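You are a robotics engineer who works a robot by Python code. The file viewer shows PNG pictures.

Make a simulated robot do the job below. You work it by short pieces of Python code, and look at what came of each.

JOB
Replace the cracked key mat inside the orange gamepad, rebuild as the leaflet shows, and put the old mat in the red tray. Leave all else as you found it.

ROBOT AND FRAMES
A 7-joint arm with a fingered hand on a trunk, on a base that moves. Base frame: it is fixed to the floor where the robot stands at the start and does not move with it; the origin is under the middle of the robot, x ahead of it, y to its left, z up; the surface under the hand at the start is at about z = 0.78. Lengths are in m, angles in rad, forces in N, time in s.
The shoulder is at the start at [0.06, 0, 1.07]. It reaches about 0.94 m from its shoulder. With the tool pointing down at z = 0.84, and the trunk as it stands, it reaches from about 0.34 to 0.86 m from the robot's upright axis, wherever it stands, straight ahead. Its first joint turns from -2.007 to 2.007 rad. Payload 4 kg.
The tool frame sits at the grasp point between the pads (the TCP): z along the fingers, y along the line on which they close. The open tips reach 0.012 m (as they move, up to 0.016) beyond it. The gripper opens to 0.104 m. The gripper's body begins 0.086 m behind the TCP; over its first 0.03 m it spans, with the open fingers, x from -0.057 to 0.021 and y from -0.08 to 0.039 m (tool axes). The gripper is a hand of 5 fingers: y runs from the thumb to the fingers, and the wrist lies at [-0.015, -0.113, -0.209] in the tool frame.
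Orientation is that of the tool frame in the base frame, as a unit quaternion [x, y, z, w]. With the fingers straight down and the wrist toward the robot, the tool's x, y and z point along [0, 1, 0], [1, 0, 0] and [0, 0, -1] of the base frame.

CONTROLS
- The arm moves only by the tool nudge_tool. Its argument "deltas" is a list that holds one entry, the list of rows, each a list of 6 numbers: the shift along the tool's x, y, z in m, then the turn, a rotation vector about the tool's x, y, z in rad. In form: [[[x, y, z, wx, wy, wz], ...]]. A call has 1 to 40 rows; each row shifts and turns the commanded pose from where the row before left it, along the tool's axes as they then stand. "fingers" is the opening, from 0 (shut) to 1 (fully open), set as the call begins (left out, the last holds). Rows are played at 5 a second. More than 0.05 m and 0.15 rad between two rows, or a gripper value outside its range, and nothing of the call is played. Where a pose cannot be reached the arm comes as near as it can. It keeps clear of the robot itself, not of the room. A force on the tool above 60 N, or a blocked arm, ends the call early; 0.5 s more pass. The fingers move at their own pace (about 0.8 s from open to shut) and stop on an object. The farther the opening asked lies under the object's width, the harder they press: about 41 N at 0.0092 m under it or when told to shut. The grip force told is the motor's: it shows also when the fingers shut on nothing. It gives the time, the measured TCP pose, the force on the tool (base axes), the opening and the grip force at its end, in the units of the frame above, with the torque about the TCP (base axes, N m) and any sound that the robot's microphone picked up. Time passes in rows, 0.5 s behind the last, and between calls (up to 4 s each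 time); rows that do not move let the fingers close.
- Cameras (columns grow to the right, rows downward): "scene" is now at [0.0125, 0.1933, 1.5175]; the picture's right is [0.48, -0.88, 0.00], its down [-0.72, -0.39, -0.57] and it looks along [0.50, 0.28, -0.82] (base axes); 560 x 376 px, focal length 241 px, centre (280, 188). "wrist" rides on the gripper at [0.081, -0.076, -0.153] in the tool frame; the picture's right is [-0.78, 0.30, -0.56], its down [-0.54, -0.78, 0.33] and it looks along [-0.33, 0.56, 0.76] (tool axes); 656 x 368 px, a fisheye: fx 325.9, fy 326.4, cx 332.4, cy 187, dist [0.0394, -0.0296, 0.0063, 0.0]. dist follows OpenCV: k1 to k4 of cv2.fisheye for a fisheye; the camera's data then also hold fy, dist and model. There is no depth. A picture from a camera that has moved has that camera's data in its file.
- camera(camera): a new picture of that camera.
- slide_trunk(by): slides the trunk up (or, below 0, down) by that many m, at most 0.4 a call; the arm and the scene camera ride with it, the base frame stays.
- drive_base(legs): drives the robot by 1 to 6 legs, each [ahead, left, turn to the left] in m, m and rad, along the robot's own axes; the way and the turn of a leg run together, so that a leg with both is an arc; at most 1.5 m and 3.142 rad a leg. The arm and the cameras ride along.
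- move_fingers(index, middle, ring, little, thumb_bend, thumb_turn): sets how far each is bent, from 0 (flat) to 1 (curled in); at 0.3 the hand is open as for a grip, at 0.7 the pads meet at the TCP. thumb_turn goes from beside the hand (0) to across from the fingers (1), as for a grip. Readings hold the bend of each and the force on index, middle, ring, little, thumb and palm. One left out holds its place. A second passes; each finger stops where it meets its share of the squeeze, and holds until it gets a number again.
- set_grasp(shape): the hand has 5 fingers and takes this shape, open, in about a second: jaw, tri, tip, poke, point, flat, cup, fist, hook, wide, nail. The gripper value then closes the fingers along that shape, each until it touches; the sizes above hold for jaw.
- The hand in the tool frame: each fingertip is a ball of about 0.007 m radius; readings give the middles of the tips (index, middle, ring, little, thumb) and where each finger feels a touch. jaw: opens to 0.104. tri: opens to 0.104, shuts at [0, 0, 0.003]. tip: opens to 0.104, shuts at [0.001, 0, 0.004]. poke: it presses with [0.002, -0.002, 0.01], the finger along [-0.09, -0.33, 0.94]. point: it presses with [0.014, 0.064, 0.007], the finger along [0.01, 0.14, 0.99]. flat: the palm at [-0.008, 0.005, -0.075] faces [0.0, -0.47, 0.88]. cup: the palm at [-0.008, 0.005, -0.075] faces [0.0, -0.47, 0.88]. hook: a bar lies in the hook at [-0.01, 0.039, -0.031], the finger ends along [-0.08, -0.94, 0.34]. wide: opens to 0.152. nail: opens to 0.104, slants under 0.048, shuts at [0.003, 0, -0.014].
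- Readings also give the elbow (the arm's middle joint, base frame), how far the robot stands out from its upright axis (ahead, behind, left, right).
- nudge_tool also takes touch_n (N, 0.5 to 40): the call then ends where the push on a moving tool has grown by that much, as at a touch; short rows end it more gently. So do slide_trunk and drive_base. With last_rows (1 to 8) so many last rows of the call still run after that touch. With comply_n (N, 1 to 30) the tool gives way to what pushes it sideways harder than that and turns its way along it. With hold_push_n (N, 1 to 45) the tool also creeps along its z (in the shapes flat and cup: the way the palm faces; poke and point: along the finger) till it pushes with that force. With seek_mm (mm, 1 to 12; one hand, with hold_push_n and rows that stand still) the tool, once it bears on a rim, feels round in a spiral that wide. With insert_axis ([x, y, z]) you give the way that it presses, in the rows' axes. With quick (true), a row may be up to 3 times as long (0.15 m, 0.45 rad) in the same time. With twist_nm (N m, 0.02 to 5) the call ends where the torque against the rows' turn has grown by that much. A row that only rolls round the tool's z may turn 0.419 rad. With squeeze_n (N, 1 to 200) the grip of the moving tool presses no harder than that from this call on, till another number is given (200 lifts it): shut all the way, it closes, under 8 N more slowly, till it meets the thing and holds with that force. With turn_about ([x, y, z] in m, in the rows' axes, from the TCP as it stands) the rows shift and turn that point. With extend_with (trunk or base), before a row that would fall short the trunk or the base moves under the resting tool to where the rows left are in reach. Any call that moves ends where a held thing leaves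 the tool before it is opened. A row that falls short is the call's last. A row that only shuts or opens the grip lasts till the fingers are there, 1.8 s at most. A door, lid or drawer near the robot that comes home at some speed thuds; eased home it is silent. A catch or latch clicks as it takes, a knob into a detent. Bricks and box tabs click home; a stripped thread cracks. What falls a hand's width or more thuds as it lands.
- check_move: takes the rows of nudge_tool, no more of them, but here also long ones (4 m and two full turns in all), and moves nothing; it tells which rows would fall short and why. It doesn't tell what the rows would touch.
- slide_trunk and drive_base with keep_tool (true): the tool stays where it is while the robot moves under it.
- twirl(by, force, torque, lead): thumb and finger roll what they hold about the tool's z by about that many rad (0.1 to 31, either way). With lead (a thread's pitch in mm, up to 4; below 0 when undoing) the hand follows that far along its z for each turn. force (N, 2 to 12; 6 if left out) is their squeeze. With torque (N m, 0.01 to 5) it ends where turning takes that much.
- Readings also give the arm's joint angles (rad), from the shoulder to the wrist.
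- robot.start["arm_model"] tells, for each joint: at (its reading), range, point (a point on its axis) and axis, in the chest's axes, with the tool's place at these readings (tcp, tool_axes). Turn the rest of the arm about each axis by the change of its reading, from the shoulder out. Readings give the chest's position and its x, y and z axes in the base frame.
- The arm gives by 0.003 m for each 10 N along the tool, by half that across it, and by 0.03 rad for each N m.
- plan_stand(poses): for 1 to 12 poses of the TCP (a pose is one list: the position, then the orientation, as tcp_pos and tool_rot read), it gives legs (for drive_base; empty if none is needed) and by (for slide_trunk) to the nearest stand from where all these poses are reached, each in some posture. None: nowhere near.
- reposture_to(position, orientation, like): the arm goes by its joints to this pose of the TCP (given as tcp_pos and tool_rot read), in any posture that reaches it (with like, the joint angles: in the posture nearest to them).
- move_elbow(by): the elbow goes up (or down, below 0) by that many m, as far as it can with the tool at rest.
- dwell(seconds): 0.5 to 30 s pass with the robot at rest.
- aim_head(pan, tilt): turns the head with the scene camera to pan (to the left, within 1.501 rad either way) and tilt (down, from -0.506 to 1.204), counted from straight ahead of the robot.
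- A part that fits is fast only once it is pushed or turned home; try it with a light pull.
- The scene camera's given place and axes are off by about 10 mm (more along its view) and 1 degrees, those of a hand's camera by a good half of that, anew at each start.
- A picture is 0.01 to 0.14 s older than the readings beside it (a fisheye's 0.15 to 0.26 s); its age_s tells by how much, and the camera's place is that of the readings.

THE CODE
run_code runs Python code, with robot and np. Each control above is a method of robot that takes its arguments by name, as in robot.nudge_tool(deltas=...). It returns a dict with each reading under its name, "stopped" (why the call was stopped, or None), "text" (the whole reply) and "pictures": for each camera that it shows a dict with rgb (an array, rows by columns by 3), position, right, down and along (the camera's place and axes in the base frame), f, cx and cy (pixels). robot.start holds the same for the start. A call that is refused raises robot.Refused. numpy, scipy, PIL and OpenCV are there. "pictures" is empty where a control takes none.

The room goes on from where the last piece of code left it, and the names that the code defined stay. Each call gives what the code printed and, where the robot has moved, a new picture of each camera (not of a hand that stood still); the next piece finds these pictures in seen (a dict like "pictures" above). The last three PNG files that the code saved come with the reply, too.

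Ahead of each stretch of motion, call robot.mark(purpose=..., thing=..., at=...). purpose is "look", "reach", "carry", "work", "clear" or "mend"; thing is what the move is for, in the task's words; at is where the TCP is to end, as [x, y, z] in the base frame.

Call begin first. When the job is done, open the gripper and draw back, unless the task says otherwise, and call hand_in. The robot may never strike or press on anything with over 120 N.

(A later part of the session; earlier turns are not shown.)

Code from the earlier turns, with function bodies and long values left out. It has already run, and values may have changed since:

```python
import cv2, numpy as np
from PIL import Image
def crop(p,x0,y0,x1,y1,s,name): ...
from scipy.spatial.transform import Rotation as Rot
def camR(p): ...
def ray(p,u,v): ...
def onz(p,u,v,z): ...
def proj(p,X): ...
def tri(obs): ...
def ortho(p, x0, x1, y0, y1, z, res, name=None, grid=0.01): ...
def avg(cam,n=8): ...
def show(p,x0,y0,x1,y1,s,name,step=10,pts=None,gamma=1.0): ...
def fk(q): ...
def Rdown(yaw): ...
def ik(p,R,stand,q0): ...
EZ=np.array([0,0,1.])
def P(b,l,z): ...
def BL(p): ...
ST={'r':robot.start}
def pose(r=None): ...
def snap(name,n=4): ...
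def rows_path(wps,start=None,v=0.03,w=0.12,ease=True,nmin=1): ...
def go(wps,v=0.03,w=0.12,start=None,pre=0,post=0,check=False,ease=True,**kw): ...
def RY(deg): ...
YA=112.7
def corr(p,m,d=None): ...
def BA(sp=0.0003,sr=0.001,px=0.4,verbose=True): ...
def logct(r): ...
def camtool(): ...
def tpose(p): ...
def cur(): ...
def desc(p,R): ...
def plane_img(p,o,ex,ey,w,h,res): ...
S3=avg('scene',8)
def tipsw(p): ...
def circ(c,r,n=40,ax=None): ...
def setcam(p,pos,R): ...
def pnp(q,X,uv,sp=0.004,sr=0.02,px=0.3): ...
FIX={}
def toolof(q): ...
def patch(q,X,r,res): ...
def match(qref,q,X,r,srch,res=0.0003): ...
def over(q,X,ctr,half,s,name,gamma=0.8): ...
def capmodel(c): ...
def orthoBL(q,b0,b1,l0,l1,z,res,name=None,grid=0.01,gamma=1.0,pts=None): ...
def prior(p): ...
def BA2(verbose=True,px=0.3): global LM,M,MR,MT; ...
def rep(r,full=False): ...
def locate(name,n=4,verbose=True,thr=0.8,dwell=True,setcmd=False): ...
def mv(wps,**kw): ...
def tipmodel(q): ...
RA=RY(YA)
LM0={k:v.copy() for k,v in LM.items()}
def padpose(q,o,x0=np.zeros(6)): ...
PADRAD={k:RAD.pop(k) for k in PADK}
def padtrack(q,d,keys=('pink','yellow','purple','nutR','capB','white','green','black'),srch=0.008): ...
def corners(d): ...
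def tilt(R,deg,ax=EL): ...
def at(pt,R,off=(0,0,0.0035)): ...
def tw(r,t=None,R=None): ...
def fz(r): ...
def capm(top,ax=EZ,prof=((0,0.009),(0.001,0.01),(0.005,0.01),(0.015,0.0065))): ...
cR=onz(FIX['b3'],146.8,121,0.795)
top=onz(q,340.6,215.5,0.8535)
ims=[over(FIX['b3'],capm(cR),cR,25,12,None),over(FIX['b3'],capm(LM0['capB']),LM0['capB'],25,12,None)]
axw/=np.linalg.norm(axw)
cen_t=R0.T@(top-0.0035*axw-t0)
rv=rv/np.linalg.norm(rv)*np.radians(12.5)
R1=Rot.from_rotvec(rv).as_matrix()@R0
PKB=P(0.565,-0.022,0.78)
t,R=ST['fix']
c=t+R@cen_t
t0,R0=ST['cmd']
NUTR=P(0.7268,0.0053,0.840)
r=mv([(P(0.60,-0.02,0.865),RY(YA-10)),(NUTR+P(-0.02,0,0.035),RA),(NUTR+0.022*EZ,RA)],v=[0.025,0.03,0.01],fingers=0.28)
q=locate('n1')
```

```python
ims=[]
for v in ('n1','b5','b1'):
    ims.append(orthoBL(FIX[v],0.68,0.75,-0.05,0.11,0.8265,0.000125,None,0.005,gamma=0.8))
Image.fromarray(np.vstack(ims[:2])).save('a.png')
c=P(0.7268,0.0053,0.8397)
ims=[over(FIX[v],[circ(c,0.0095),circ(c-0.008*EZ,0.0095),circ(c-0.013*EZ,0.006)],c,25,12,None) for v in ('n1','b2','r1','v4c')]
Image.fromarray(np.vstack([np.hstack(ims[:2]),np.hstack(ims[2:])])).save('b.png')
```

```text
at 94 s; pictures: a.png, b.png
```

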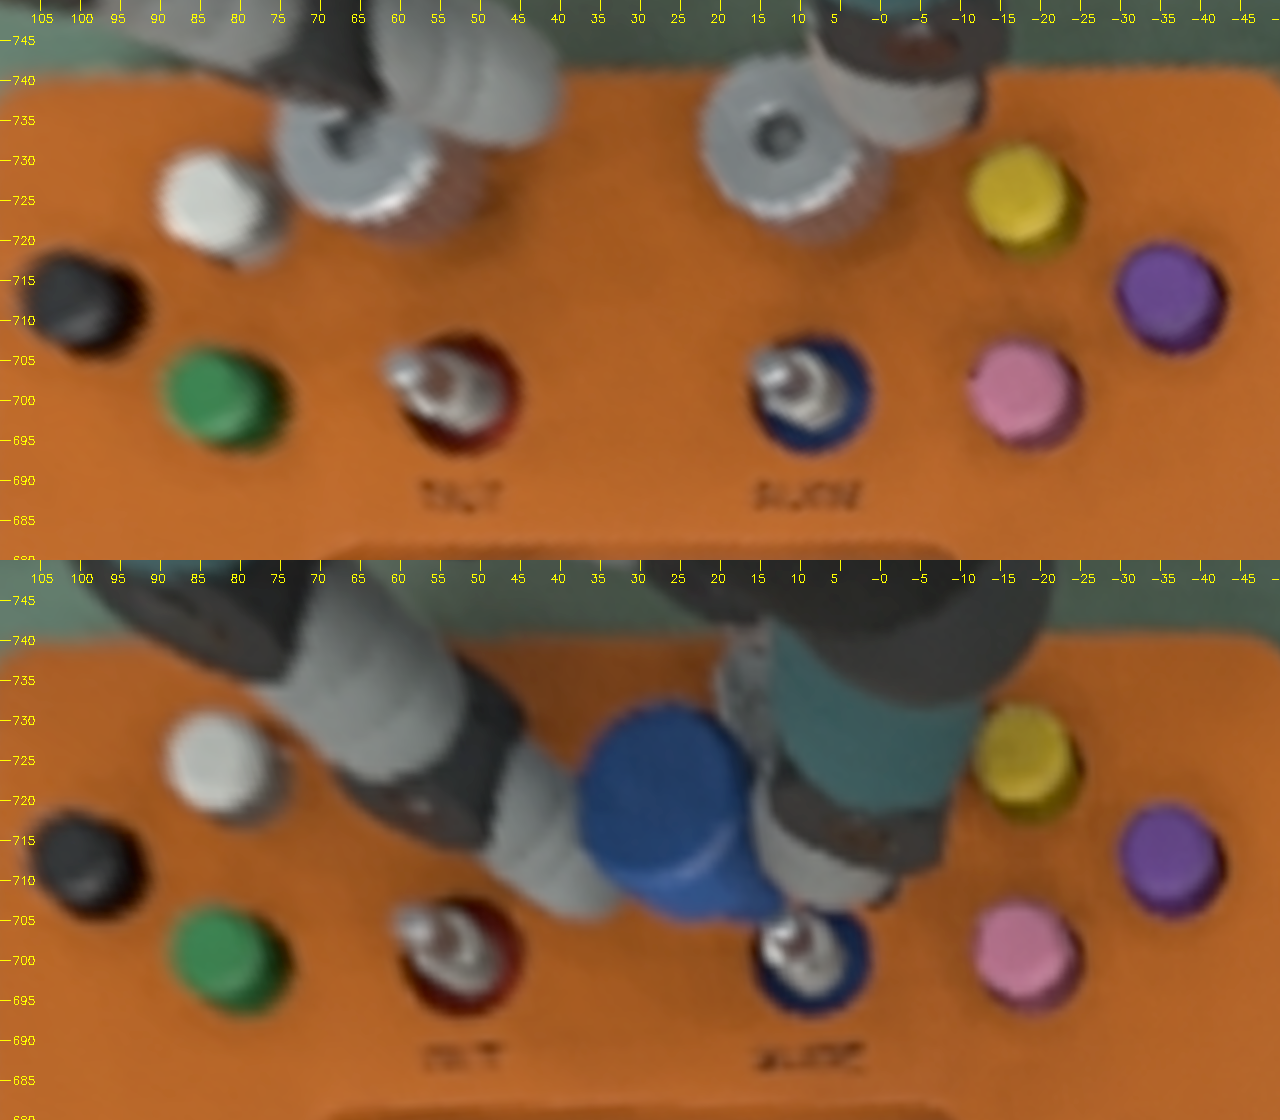

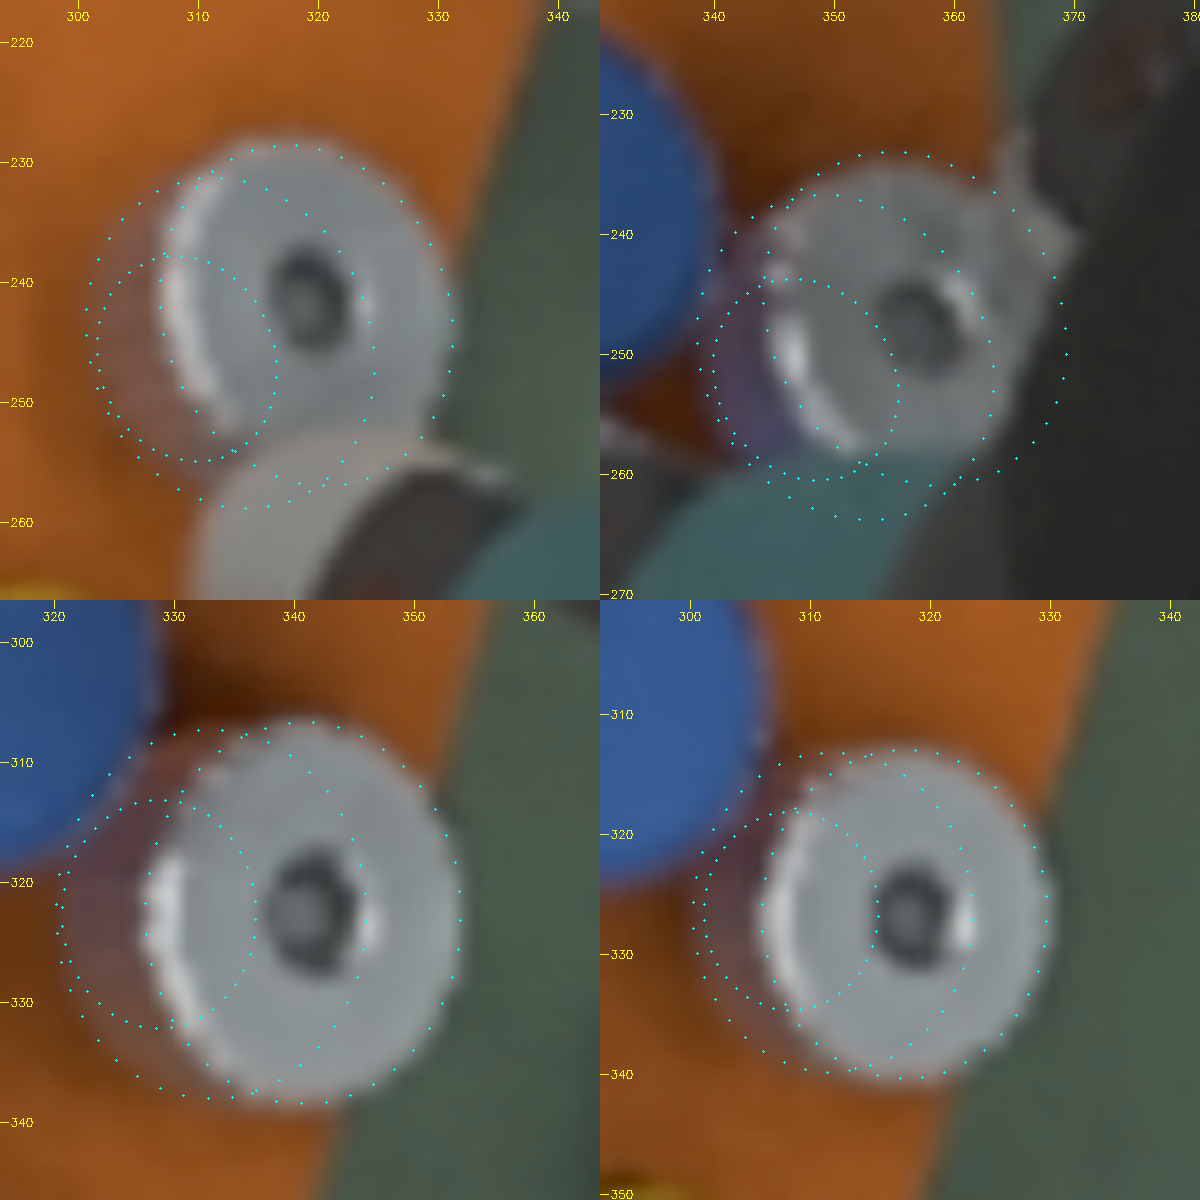

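```python
ST['cmd']=ST['fix']
RN=RY(62.7);NUTR=P(0.7268,0.0053,0.8402)
r=mv([(NUTR+0.012*EZ,RN)],v=0.01,w=0.13)
q=locate('n2');ST['cmd']=ST['fix']
r=mv([(NUTR,RN)],v=0.004,touch_n=3,fingers=0.255)
q=locate('n3')
over(q,[circ(c,0.0095),circ(c-0.008*EZ,0.0095)]+tipmodel(q),NUTR,55,10,'b.png')
```

```text
t 96.1 bl [0.7283 0.0058 0.8512] yaw 62.7 zax [-0.0048  0.0036] F [ 0.8  0.6 -0.1] T [ 0.    0.   -0.01] gap 0.0286 grip 0.1 ff [0.1, 0.1] tips [-0.0005, 0.0218, 0.0041] [-0.0001, -0.023, 0.0033] stop None
n2 FIX bl [0.7271 0.0068 0.852 ] yaw 62.76 zax(bl) [-0.0064  0.001  -1.    ] d [-0.0006  0.002  -0.001 ] vs cmd [ 0.0003  0.0015 -0.0002] 
    s1:0.2 spot1:0.4 spot2:0.1 m1:0.3 m2:0.2 redw:0.2 gchip:0.3
t 98.3 bl [0.7286 0.0034 0.8395] yaw 62.8 zax [0.0056 0.0009] F [ 0.3 -0.1 -0.4] T [-0.01 -0.01 -0.02] gap 0.0272 grip 0.0 ff [0.0, 0.0] tips [-0.0002, 0.0199, 0.0037] [-0.0005, -0.0216, 0.0025] stop None
n3 FIX bl [0.7268 0.005  0.8393] yaw 62.78 zax(bl) [ 0.0044 -0.0003 -1.    ] d [-0.0009  0.0015 -0.    ] vs cmd [-0.     -0.0003 -0.0009] 
    s1:0.1 spot2:0.3 m1:0.4 m2:0.5 redw:0.4 gchip:0.3
at 99 s; pictures: scene, wrist, b.png
```

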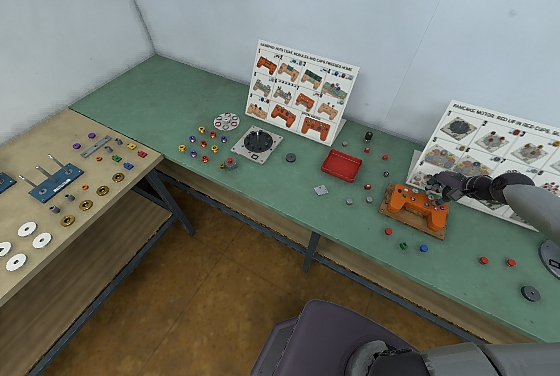

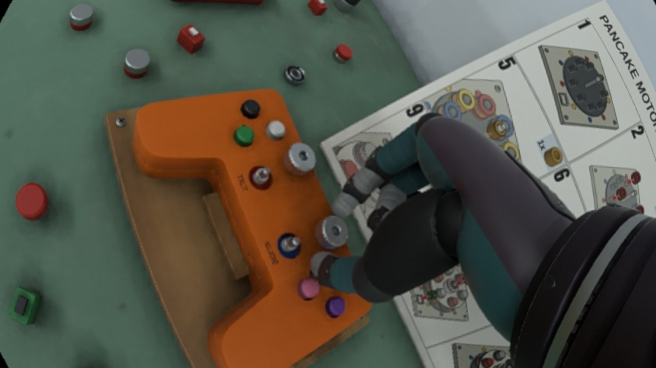

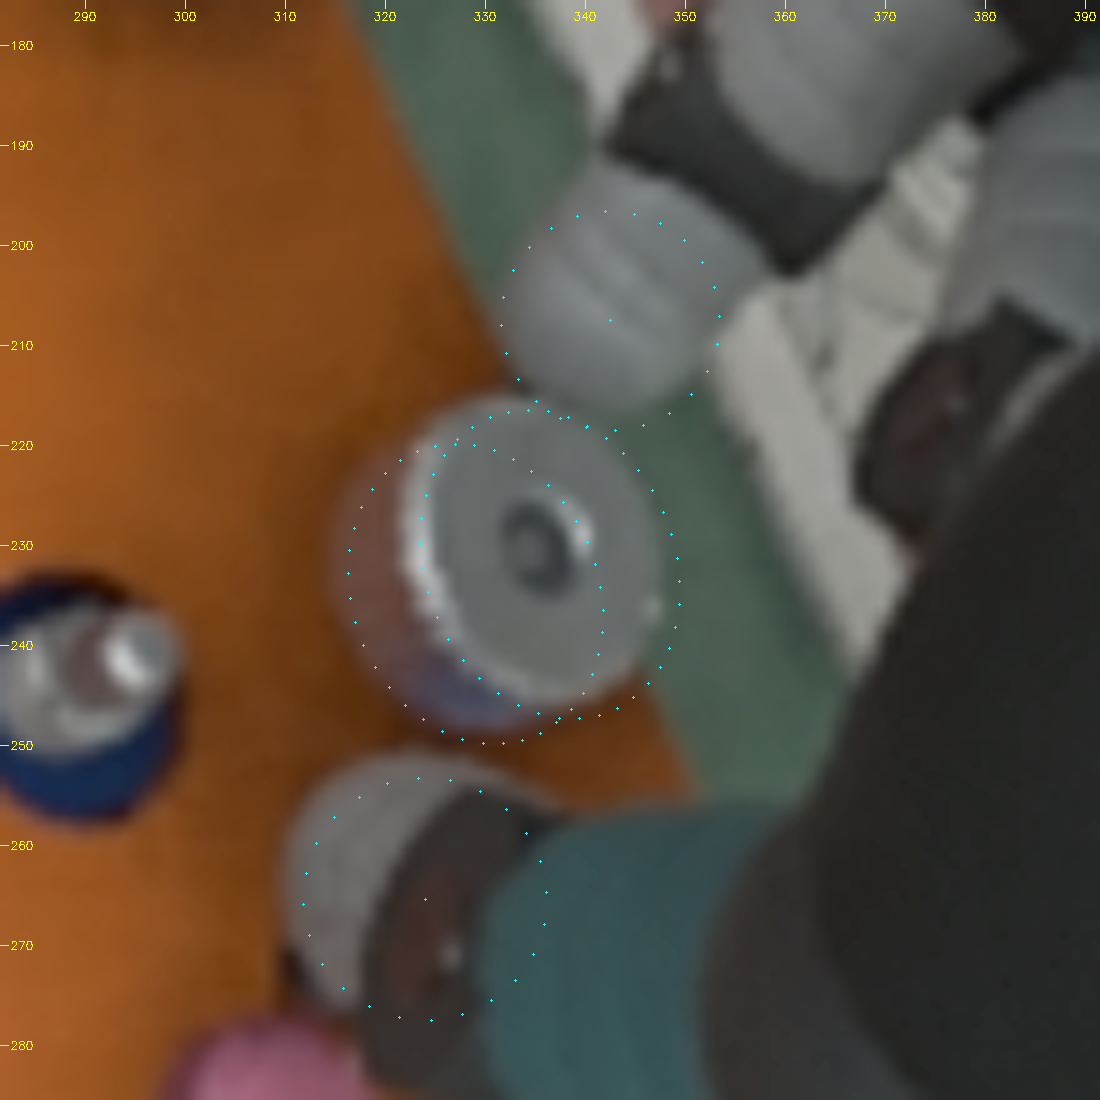

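```python
robot.mark(purpose='work',thing='right nut',at=(NUTR+0.008*EZ).tolist())
r=rep(robot.twirl(by=-6.3,force=9,lead=-1.5))
q=locate('n4')
over(q,[circ(c,0.0095),circ(c-0.008*EZ,0.0095)]+tipmodel(q),NUTR,55,10,'b.png')
```

```text
t 141.0 bl [0.7275 0.0047 0.8429] yaw 63.5 zax [0.0079 0.0041] F [-0.4 -0.3  0.5] T [-0.03 -0.01  0.04] gap 0.0206 grip 0.1 ff [0.1, 0.0] tips [0.0001, 0.0185, 0.004] [0.0002, -0.0194, 0.0034] stop None
    mean force: [-0.08, -0.16, -0.4]
    heard: snap
    fingers rolled: -6.301
    strokes: 4
n4 FIX bl [0.7265 0.0057 0.8428] yaw 63.49 zax(bl) [ 0.008   0.0062 -0.9999] d [-0.0004  0.0006 -0.0003] vs cmd [-0.0003  0.0004  0.0026] 
    s1:0.2 spot1:0.2 spot2:0.2 m1:0.4 m2:0.8 redw:0.4 gchip:0.2 bear:0.6
at 142 s; pictures: scene, wrist, b.png
```

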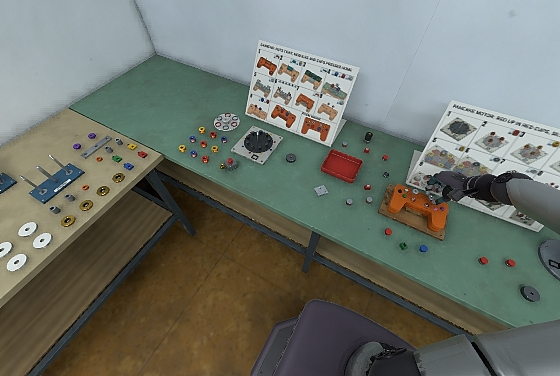

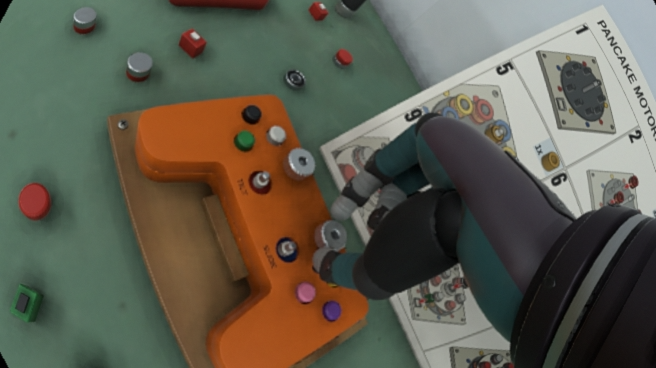

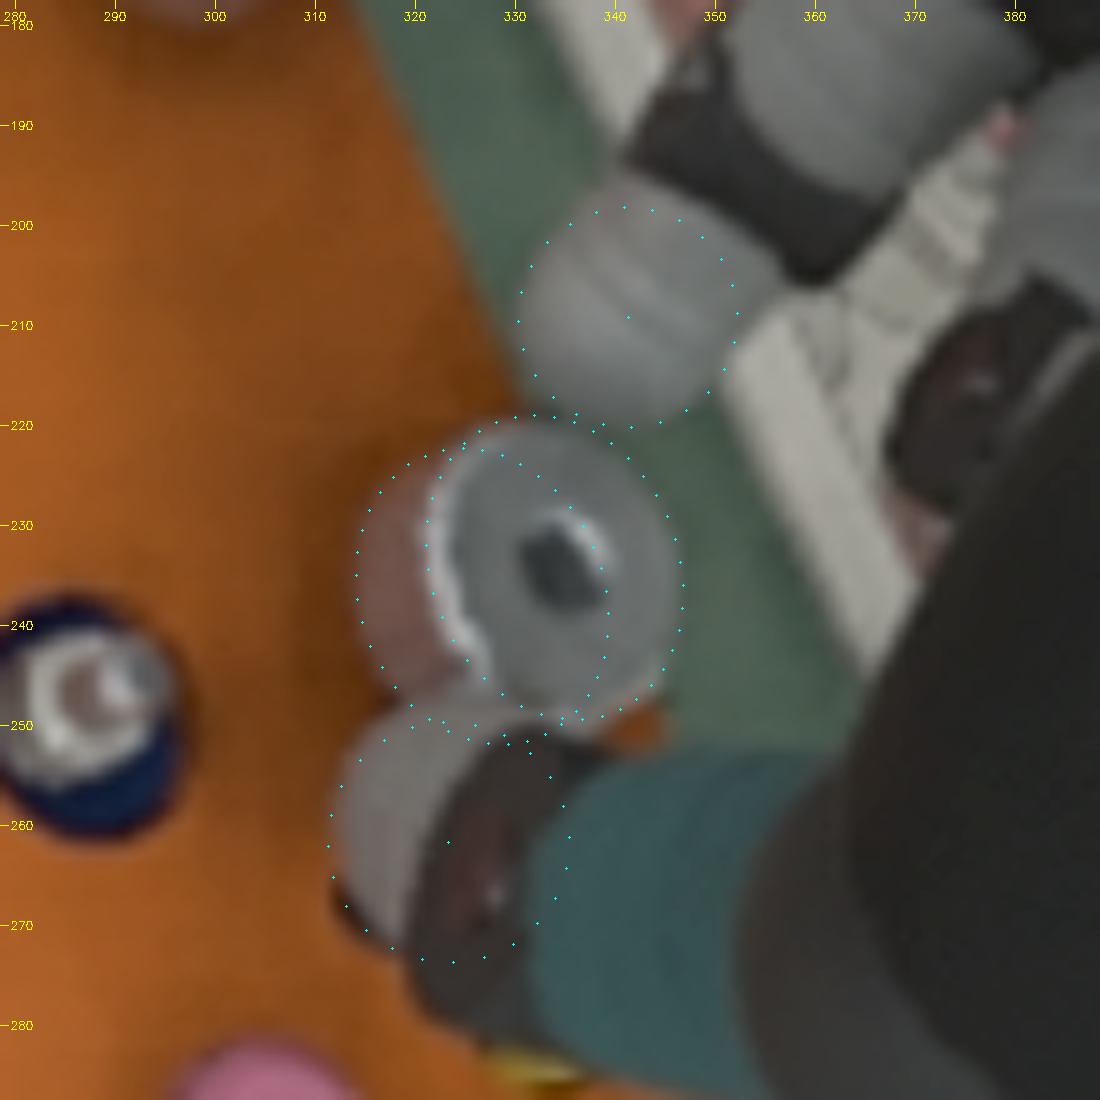

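```python
def shifts(va,vb,items,srch=0.004):
    out={}
    for k,(X,r) in items.items():
        Y,cc=match(FIX[va],FIX[vb],X,r,srch,0.0002)
        if Y is not None: out[k]=BL(Y-X)[:2]*1000;print(k,out[k].round(2),round(float(cc),2))
    return out
PADIT={k:(LM0[k],PADRAD[k]) for k in ('black','white','green','pink','purple','nutL')}
PADIT.update(holeR=(P(0.7008,0.0522,0.8265),0.008),holeB=(P(0.7008,0.0085,0.8265),0.008),nutR=(c,0.005))
o=shifts('n3','n4',PADIT)
dd=c-FIX['n4']['position'];print('apparent shift per mm rise',BL(dd)[:2]/-dd[2])
```

```text
black [ 0.62 -1.23] 0.98
white [ 0.4 -1.6] 0.97
green [ 0.43 -1.08] 0.98
pink [-1.46 -1.38] 0.94
purple [-1.64 -1.33] 0.97
nutL [ 0.13 -1.46] 0.96
holeR [-0.01 -1.16] 0.95
holeB [-0.97 -1.21] 0.85
nutR [ 0.34 -1.33] 0.89
apparent shift per mm rise [ 0.7811 -0.0234]
at 142 s; pictures: none, as the robot has not moved
```

```python
import time
ST['cmd']=ST['fix']
r=mv([(P(0.7256,0.0052,0.8413),RN)],v=0.002)
t0=time.time()
r=rep(robot.twirl(by=-25,force=7,lead=-1.5));print(time.time()-t0)
q=locate('n5')
over(q,[circ(c,0.0095),circ(c-0.008*EZ,0.0095)]+tipmodel(q),NUTR,55,10,'b.png')
```

```text
t 142.1 bl [0.7279 0.0039 0.8415] yaw 62.9 zax [-0.002  0.004] F [0.6 0.1 0.4] T [ 0.01 -0.02  0.03] gap 0.0207 grip 0.0 ff [0.0, 0.0] tips [0.0001, 0.0185, 0.004] [0.0002, -0.0194, 0.0034] stop None
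t 216.2 bl [0.7281 0.0054 0.8439] yaw -178.1 zax [-0.0145  0.0134] F [-0.2 -0.  -0.5] T [-0.01  0.01 -0.01] gap 0.0205 grip 0.1 ff [0.1, 0.0] tips [0.0001, 0.0185, 0.004] [0.0006, -0.0204, 0.004] stop None
    mean force: [-1.19, 0.23, 8.91]
    fingers rolled: -14.661
    strokes: 6
325.6091618537903
n5 FIX bl [0.7279 0.0054 0.8447] yaw -178.04 zax(bl) [-0.0143  0.014  -0.9998] d [ 0.0004 -0.0002 -0.0001] vs cmd [0.0023 0.0002 0.0034] 
    spot1:0.1 spot2:0.1
at 217 s; pictures: scene, wrist, b.png
```

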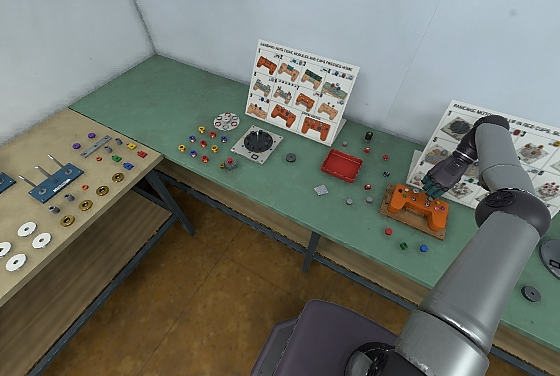

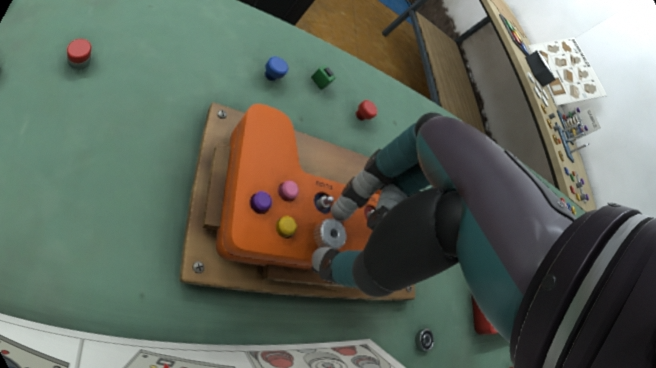

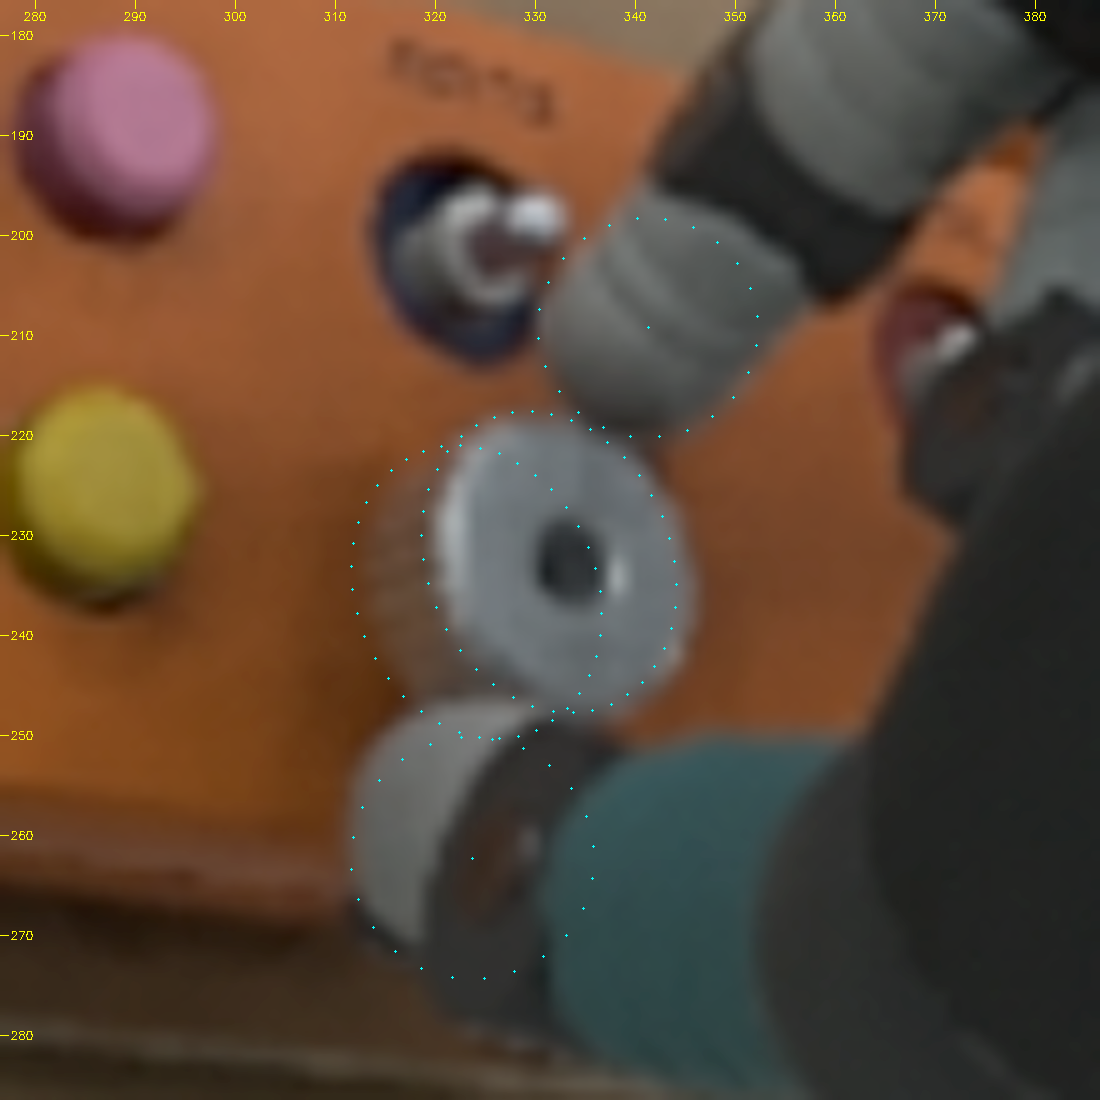

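```python
print(r['text']);print({k:v for k,v in r.items() if k not in ('text','pictures')}.keys())
S5=avg('scene',4)
Image.fromarray(np.hstack([show(S3,340,80,560,310,3,None,20),show(S5,340,80,560,310,3,None,20)])).save('a.png')
show(q,0,0,656,368,2,'b.png',50)
print(fz(ST['r']))
```

```text
time: 216.2
tcp_pos: [0.6696, 0.286, 0.8439]
tool_rot: [0.719, -0.695, -0.009, 0.004]
wrist_force: [-0.2, -0.1, -0.5]
mean force: [-1.19, 0.23, 8.91]
wrist_torque: [-0.01, 0.01, -0.01]
finger_gap: 0.0205
grip_force: 0.1
shape: tip
bend: [0.61, 0.93, 0.95, 0.96, 0.62, 1.0]
finger forces: [0.1, 0.0, 0.0, 0.1, 0.0, 0.0]
fingertips: [[0.0001, 0.0185, 0.004], [-0.0086, -0.0037, -0.047], [-0.0242, -0.0067, -0.0558], [-0.0361, -0.0086, -0.0619], [0.0006, -0.0204, 0.004]]
joint angles: [0.23, 1.429, 0.67, 0.412, -0.414, 1.998, -2.73]
elbow: [0.4701, 0.1627, 1.1164]
trunk travel left (down, up): [-0.65, 0.34]
robot x, y, heading: [0.0703, 0.0859, 0.392]
stands out: [0.798, 0.276, 0.276, 0.276]
chest position: [0.0752, 0.0851, 1.0683]
chest axes: [[0.9242, 0.3819, -0.0023], [-0.3819, 0.9242, -0.0003], [0.002, 0.0011, 1.0]]
head pan, tilt: [0.501, 0.956]
fingers rolled: -14.661
strokes: 6
dict_keys(['stopped', 'time', 'tcp_pos', 'tool_rot', 'wrist_force', 'mean force', 'wrist_torque', 'finger_gap', 'grip_force', 'shape', 'bend', 'finger forces', 'fingertips', 'joint angles', 'elbow', 'trunk travel left (down, up)', 'robot x, y, heading', 'stands out', 'chest position', 'chest axes', 'head pan, tilt', 'fingers rolled', 'strokes'])
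[ 0.2774 -0.1919  0.09  ]
at 217 s; pictures: a.png, b.png
```

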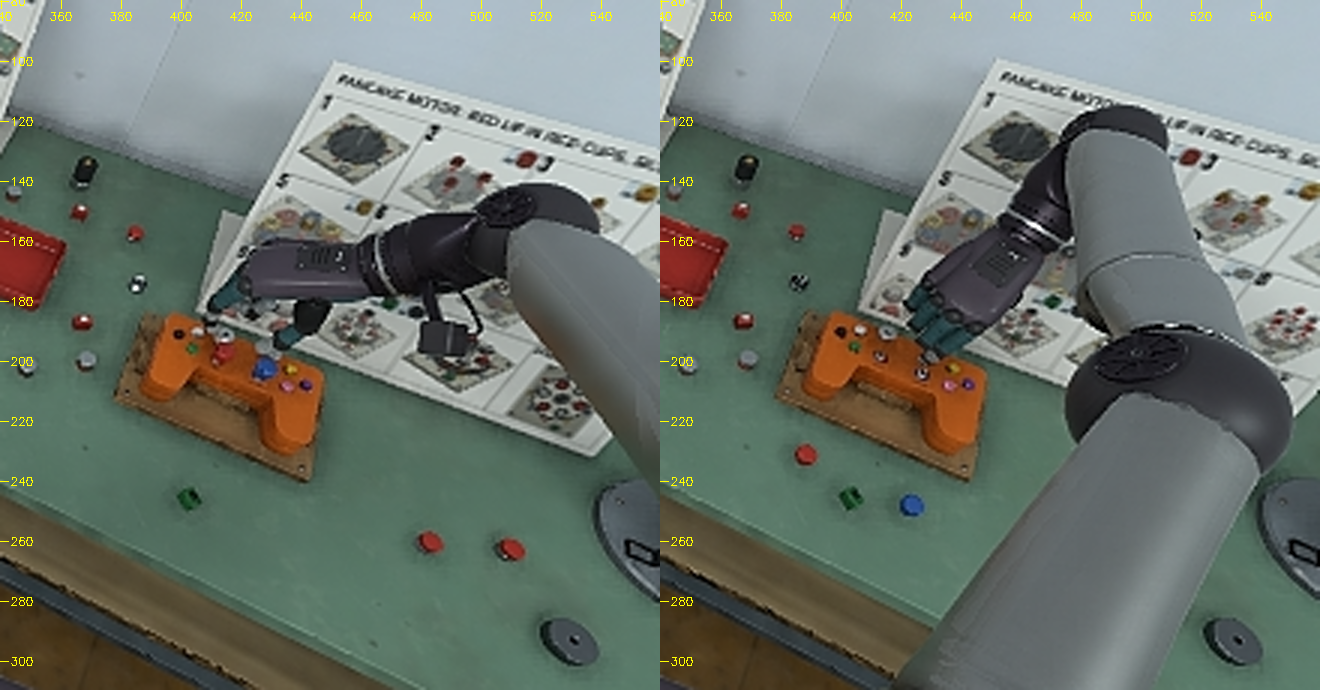

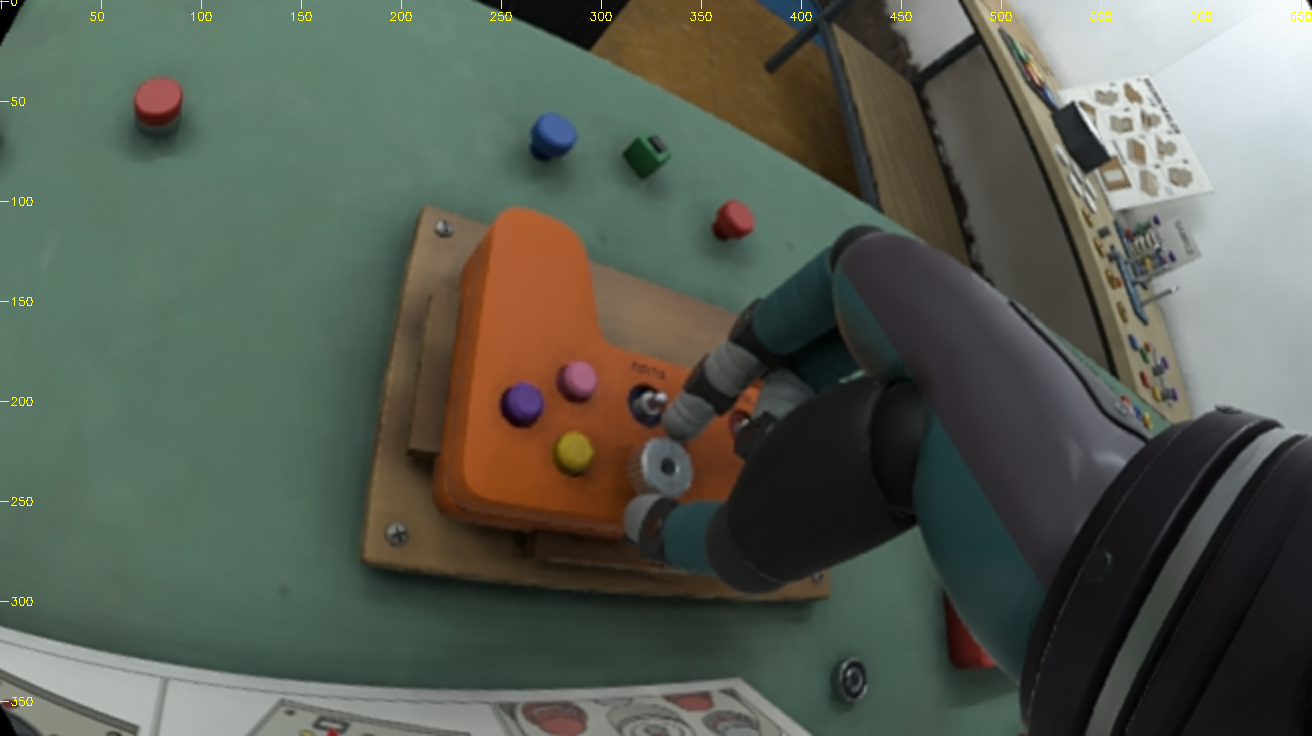

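```python
ims=[orthoBL(FIX[v],0.685,0.745,-0.05,0.03,0.830,0.000125,None,0.005,gamma=0.8) for v in ('n1','n3','n4','n5')]
Image.fromarray(np.vstack([np.hstack(ims[:2]),np.hstack(ims[2:])])).save('a.png')
for v in ('n1','n3','n4','n5'):
    dd=c-FIX[v]['position'];print(v,BL(dd)[:2]/-dd[2])
```

```text
n1 [0.4849 0.5003]
n3 [ 0.7911 -0.0356]
n4 [ 0.7811 -0.0234]
n5 [-0.364   0.7016]
at 217 s; pictures: a.png
```

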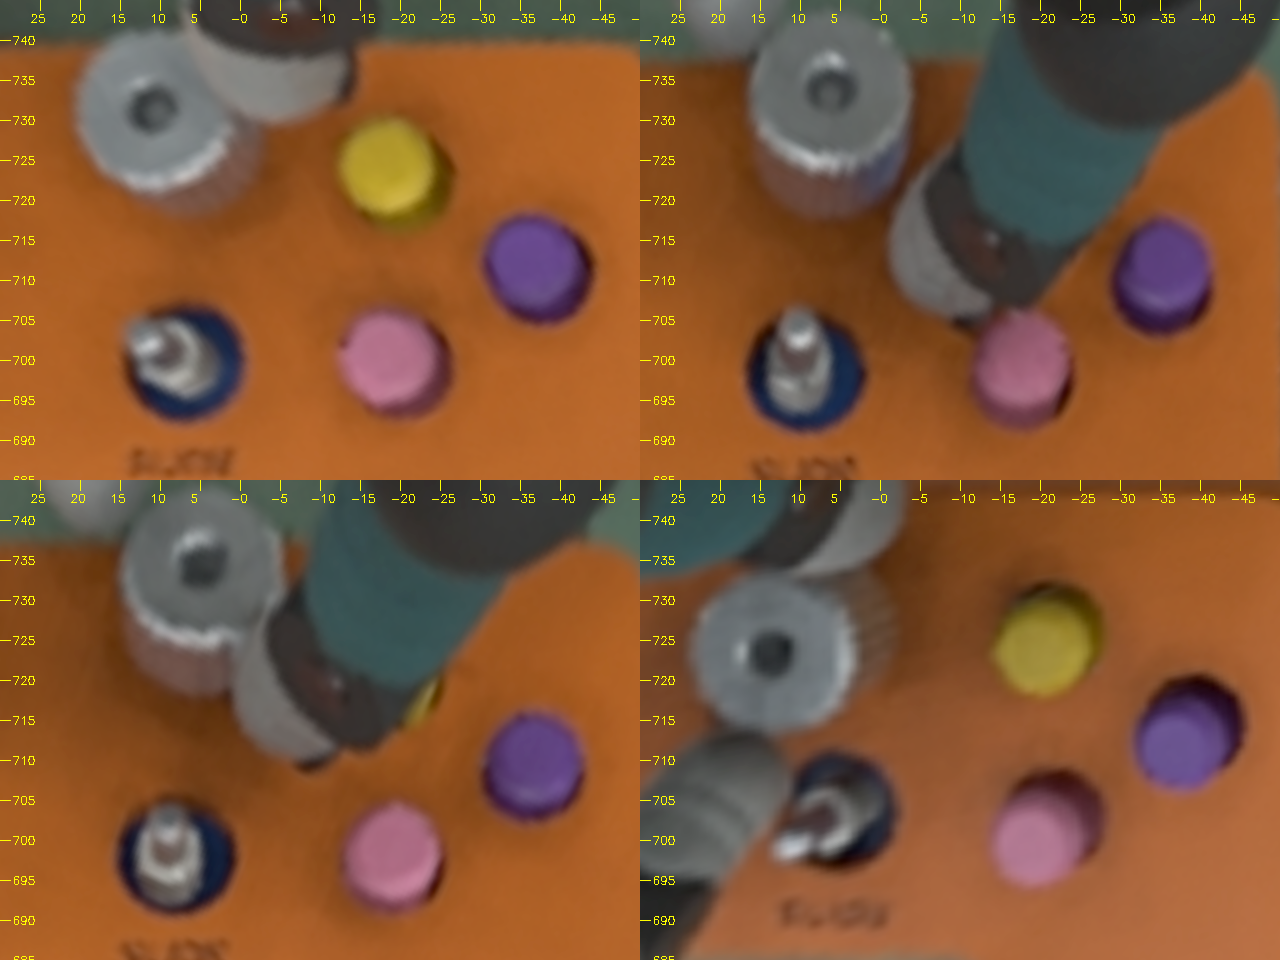

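```python
ST['cmd']=ST['fix'];t0,R0=ST['cmd']
print(robot.check_move(deltas=[rows_path([(t0+0.015*EZ,R0)],start=ST['cmd'])])['text'])
r=mv([(t0-0.002*EZ,R0)],v=0.002)
r=mv([(t0-0.002*EZ,R0)],fingers=0.0,squeeze_n=8,post=6)
r=mv([(t0+0.003*EZ,R0)],v=0.001,ease=False,touch_n=2,post=2);print(fz(r))
```

```text
every row is in reach
fingertips at the last pose, as now bent (base frame): [[0.652, 0.285, 0.856], [0.674, 0.293, 0.906], [0.677, 0.31, 0.914], [0.678, 0.321, 0.921], [0.689, 0.286, 0.856]]
t 217.3 bl [0.7291 0.0056 0.8423] yaw -178.1 zax [-0.0145  0.0134] F [-0.8  0.4 -0.5] T [-0.01  0.02 -0.02] gap 0.0191 grip 0.0 ff [0.0, 0.0] tips [0.0001, 0.0185, 0.004] [0.0002, -0.0199, 0.0027] stop None
t 219.2 bl [0.7286 0.0034 0.8434] yaw -178.1 zax [-0.0145  0.0134] F [ 1.3  1.  -0.1] T [ 0.01 -0.01 -0.04] gap 0.0117 grip 8.3 ff [7.6, 8.5] tips [0.0018, 0.0133, 0.0038] [-0.0004, -0.0148, 0.0032] stop None
    mean force: [0.49, 0.2, 0.06]
    touch: [[0.0013, 0.0087, 0.0036], -, -, -, [-0.0001, -0.0096, 0.0029]]
t 220.5 bl [0.7283 0.0038 0.8439] yaw -178.1 zax [-0.0145  0.0134] F [ 0.7 -0.1  0. ] T [ 0.03  0.05 -0.01] gap 0.0118 grip 8.0 ff [7.8, 8.0] tips [0.0018, 0.0133, 0.0038] [-0.0005, -0.0142, 0.0025] stop stopped in row 4: the force on the tool changed by as much as was asked; the commanded pose now lies on the row's line, as far along as the tool got
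    touch: [[0.0018, 0.009, 0.0042], -, -, -, [-0.0004, -0.0088, 0.003]]
    stopped in row 4: the force on the tool changed by as much as was asked; the commanded pose now lies on the row's line, as far along as the tool got
[ 0.723  -0.0856  0.    ]
at 220 s; pictures: scene, wrist
```

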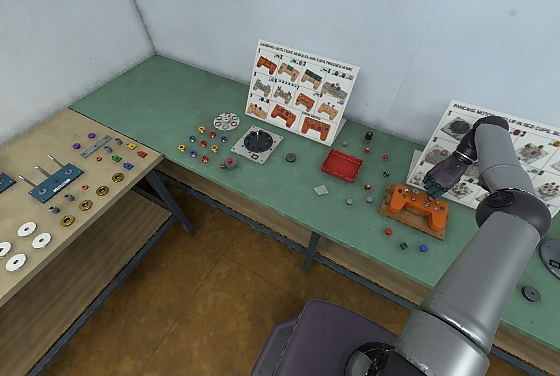

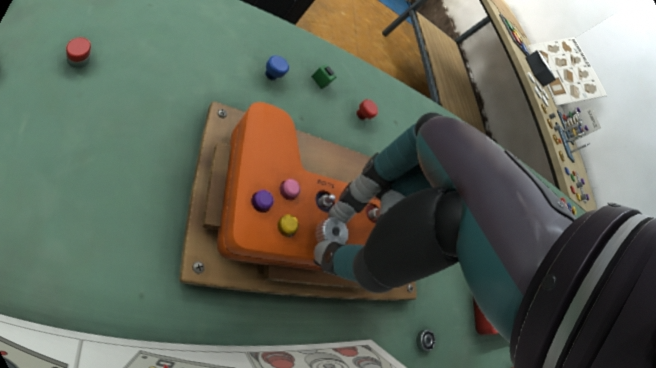

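```python
def rel(dp,n=1,post=0,rot=None,**kw):
    t,R=ST['cmd'];row=[float(x) for x in np.r_[R.T@np.asarray(dp)/n,0,0,0]]
    r=rep(robot.nudge_tool(deltas=[[row]*n+[[0.]*6]*post],**kw));ST['cmd']=(t+np.asarray(dp),R);return r
p0=snap('tmp0')
r=rel(0.002*EZ,2,4);print(fz(r))
p1=snap('tmp1')
Image.fromarray(np.hstack([show(p,240,150,400,310,4,None,20) for p in (p0,p1)])).save('a.png')
```

```text
t 221.7 bl [0.7274 0.0048 0.8445] yaw -178.1 zax [-0.0145  0.0134] F [-0.2  0.6 -0.9] T [-0.01 -0.02  0.03] gap 0.0118 grip 8.2 ff [8.2, 7.4] tips [0.0018, 0.0133, 0.0038] [-0.0005, -0.0142, 0.0025] stop None
    mean force: [0.0, 0.16, -0.63]
    touch: [[0.0008, 0.0092, 0.004], -, -, -, [-0.0002, -0.0089, 0.0025]]
[ 0.0617  0.1476 -0.63  ]
at 222 s; pictures: scene, wrist, a.png
```

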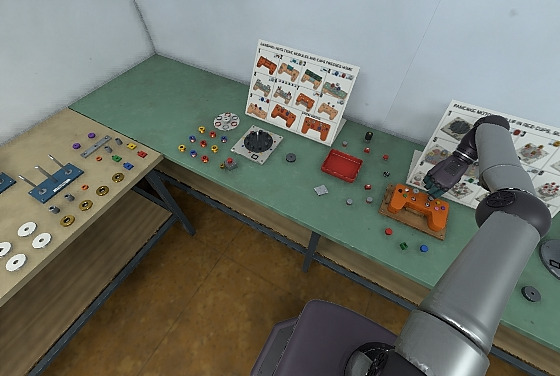

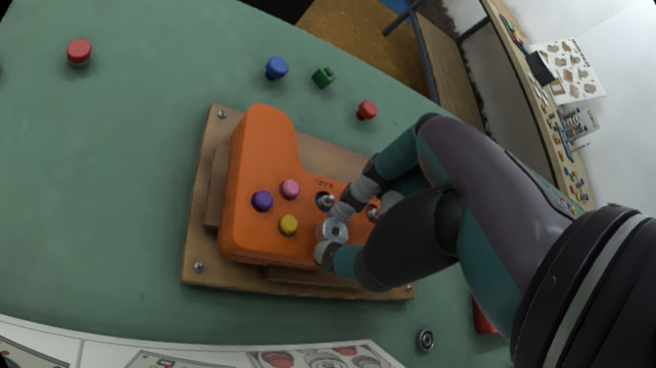

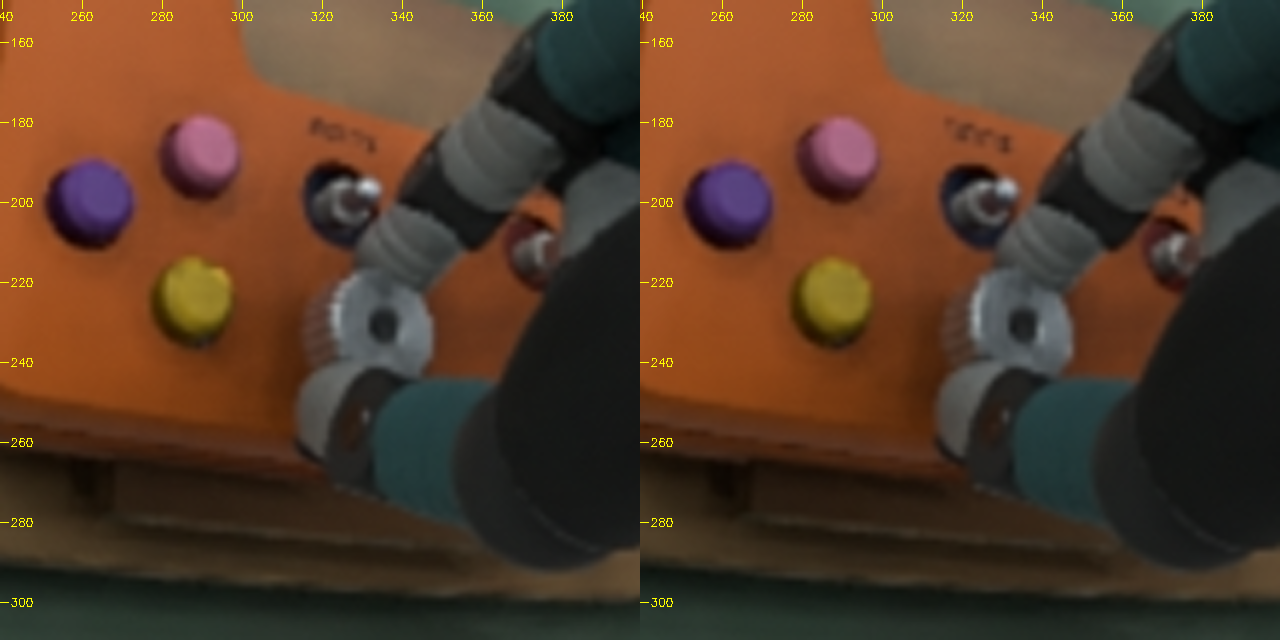

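```python
r=rel(0.003*EZ,3,4);print(fz(r))
p1=snap('tmp1')
Image.fromarray(np.hstack([show(p,180,130,420,330,3,None,20) for p in (p0,p1)])).save('a.png')
```

```text
t 223.2 bl [0.7289 0.0055 0.8473] yaw -178.1 zax [-0.0145  0.0134] F [-1.3  1.  -4.7] T [-0.01 -0.02 -0.03] gap 0.0118 grip 8.0 ff [8.5, 6.4] tips [0.0011, 0.0136, 0.0039] [0.0011, -0.0137, 0.0024] stop None
    mean force: [-1.9, 0.36, -3.37]
    touch: [[0.0018, 0.011, 0.0043], -, -, -, [0.0003, -0.0084, 0.0031]]
[-1.6139  1.0653 -3.37  ]
at 223 s; pictures: scene, wrist, a.png
```

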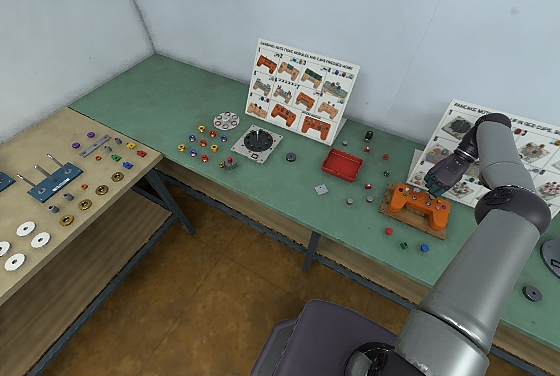

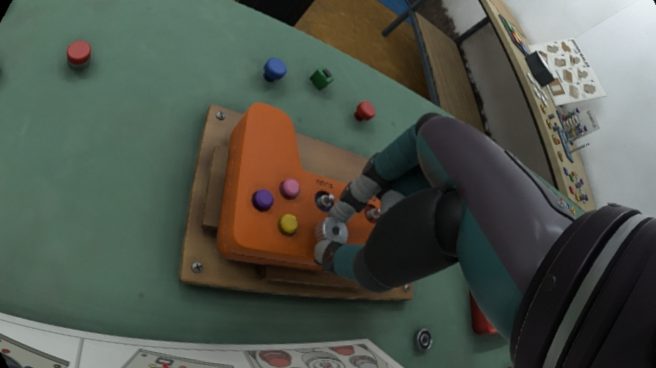

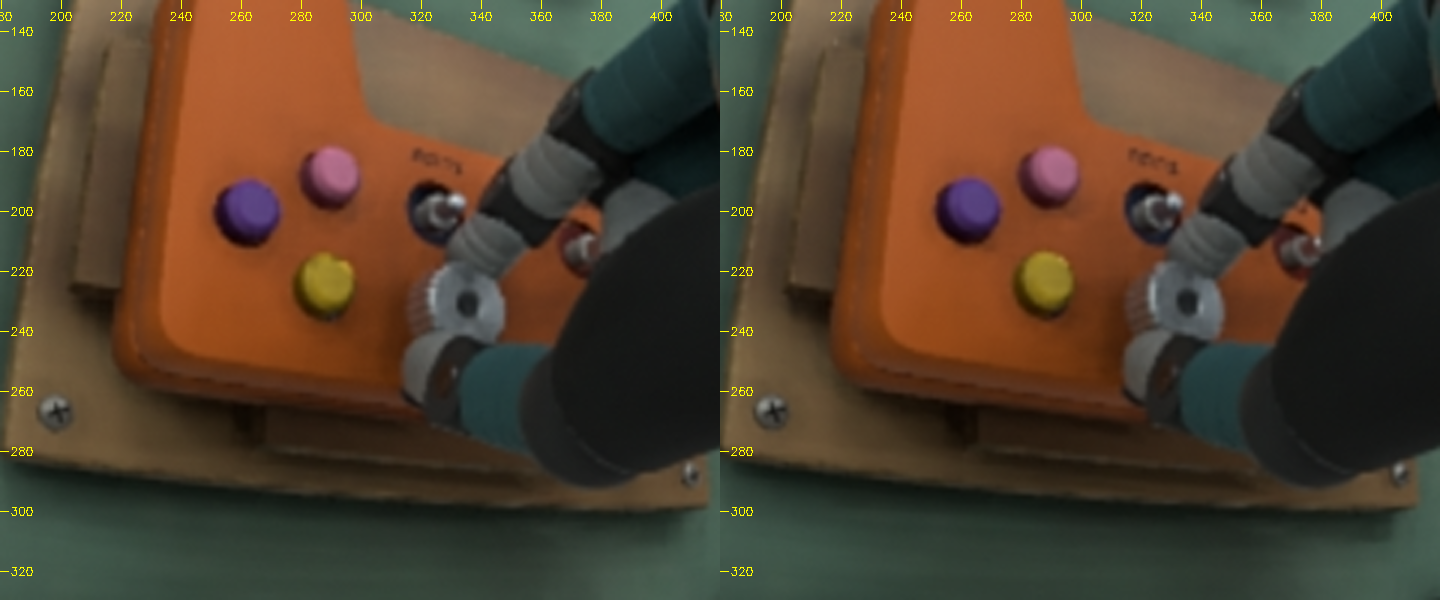

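```python
r=rel(-0.0048*EZ,3,2)
q=locate('n6',setcmd=True)
t0,R0=ST['cmd']
NR=P(0.7268,0.0048,0.843)
r=mv([(NR,RY(160)),(NR,RY(110)),(NR,RY(56))],w=0.14,fingers=0.26,pre=3)
q=locate('n7');print(ST['r']['joint angles'])
o=shifts('n3','n7',PADIT)
over(q,[circ(c,0.0095),circ(c-0.008*EZ,0.0095)]+tipmodel(q),NUTR,55,10,'b.png')
```

```text
t 224.4 bl [0.7294 0.0052 0.8432] yaw -178.1 zax [-0.0145  0.0134] F [ 0.1 -0.4 -1.6] T [ 0.03 -0.01 -0.05] gap 0.0116 grip 8.1 ff [7.7, 7.4] tips [0.0011, 0.0136, 0.0039] [-0.0006, -0.0135, 0.0033] stop None
    mean force: [0.71, 0.09, -1.56]
    touch: [[0.0008, 0.0098, 0.0036], -, -, -, [-0.0006, -0.009, 0.0031]]
n6 FIX bl [0.7283 0.0059 0.8433] yaw -178.04 zax(bl) [-0.015   0.0135 -0.9998] d [-0.0003 -0.0002  0.0002] vs cmd [ 0.0003  0.0004 -0.0046] 
    spot1:0.1 spot2:0.3 gchip:0.3
t 230.4 bl [0.7244 0.0042 0.8425] yaw 56.3 zax [-0.0038 -0.0046] F [-0.8  0.5 -0.3] T [-0.01 -0.03  0.02] gap 0.0257 grip 0.1 ff [0.0, 0.1] tips [-0.0003, 0.0207, 0.0045] [0.0004, -0.0223, 0.0032] stop None
n7 FIX bl [0.7248 0.0045 0.8425] yaw 56.19 zax(bl) [-0.0019 -0.0045 -1.    ] d [-0.0001 -0.      0.0001] vs cmd [-0.002  -0.0003 -0.0005] 
    s1:0.1 spot2:0.1 m1:0.3 m2:0.2 redw:0.4 gchip:0.2
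[0.586, 0.873, 0.496, 1.576, 0.356, 0.36, -1.232]
black [ 0.39 -0.42] 0.99
white [ 0.3  -0.78] 0.99
green [ 0.32 -0.23] 0.98
pink [-1.47 -0.65] 0.92
purple [-1.17 -0.4 ] 0.97
nutL [ 0.07 -0.36] 0.94
holeR [-0.2  -0.57] 0.92
holeB [-1.07 -0.27] 0.84
nutR [ 2.11 -0.85] 0.93
at 231 s; pictures: scene, wrist, b.png
```

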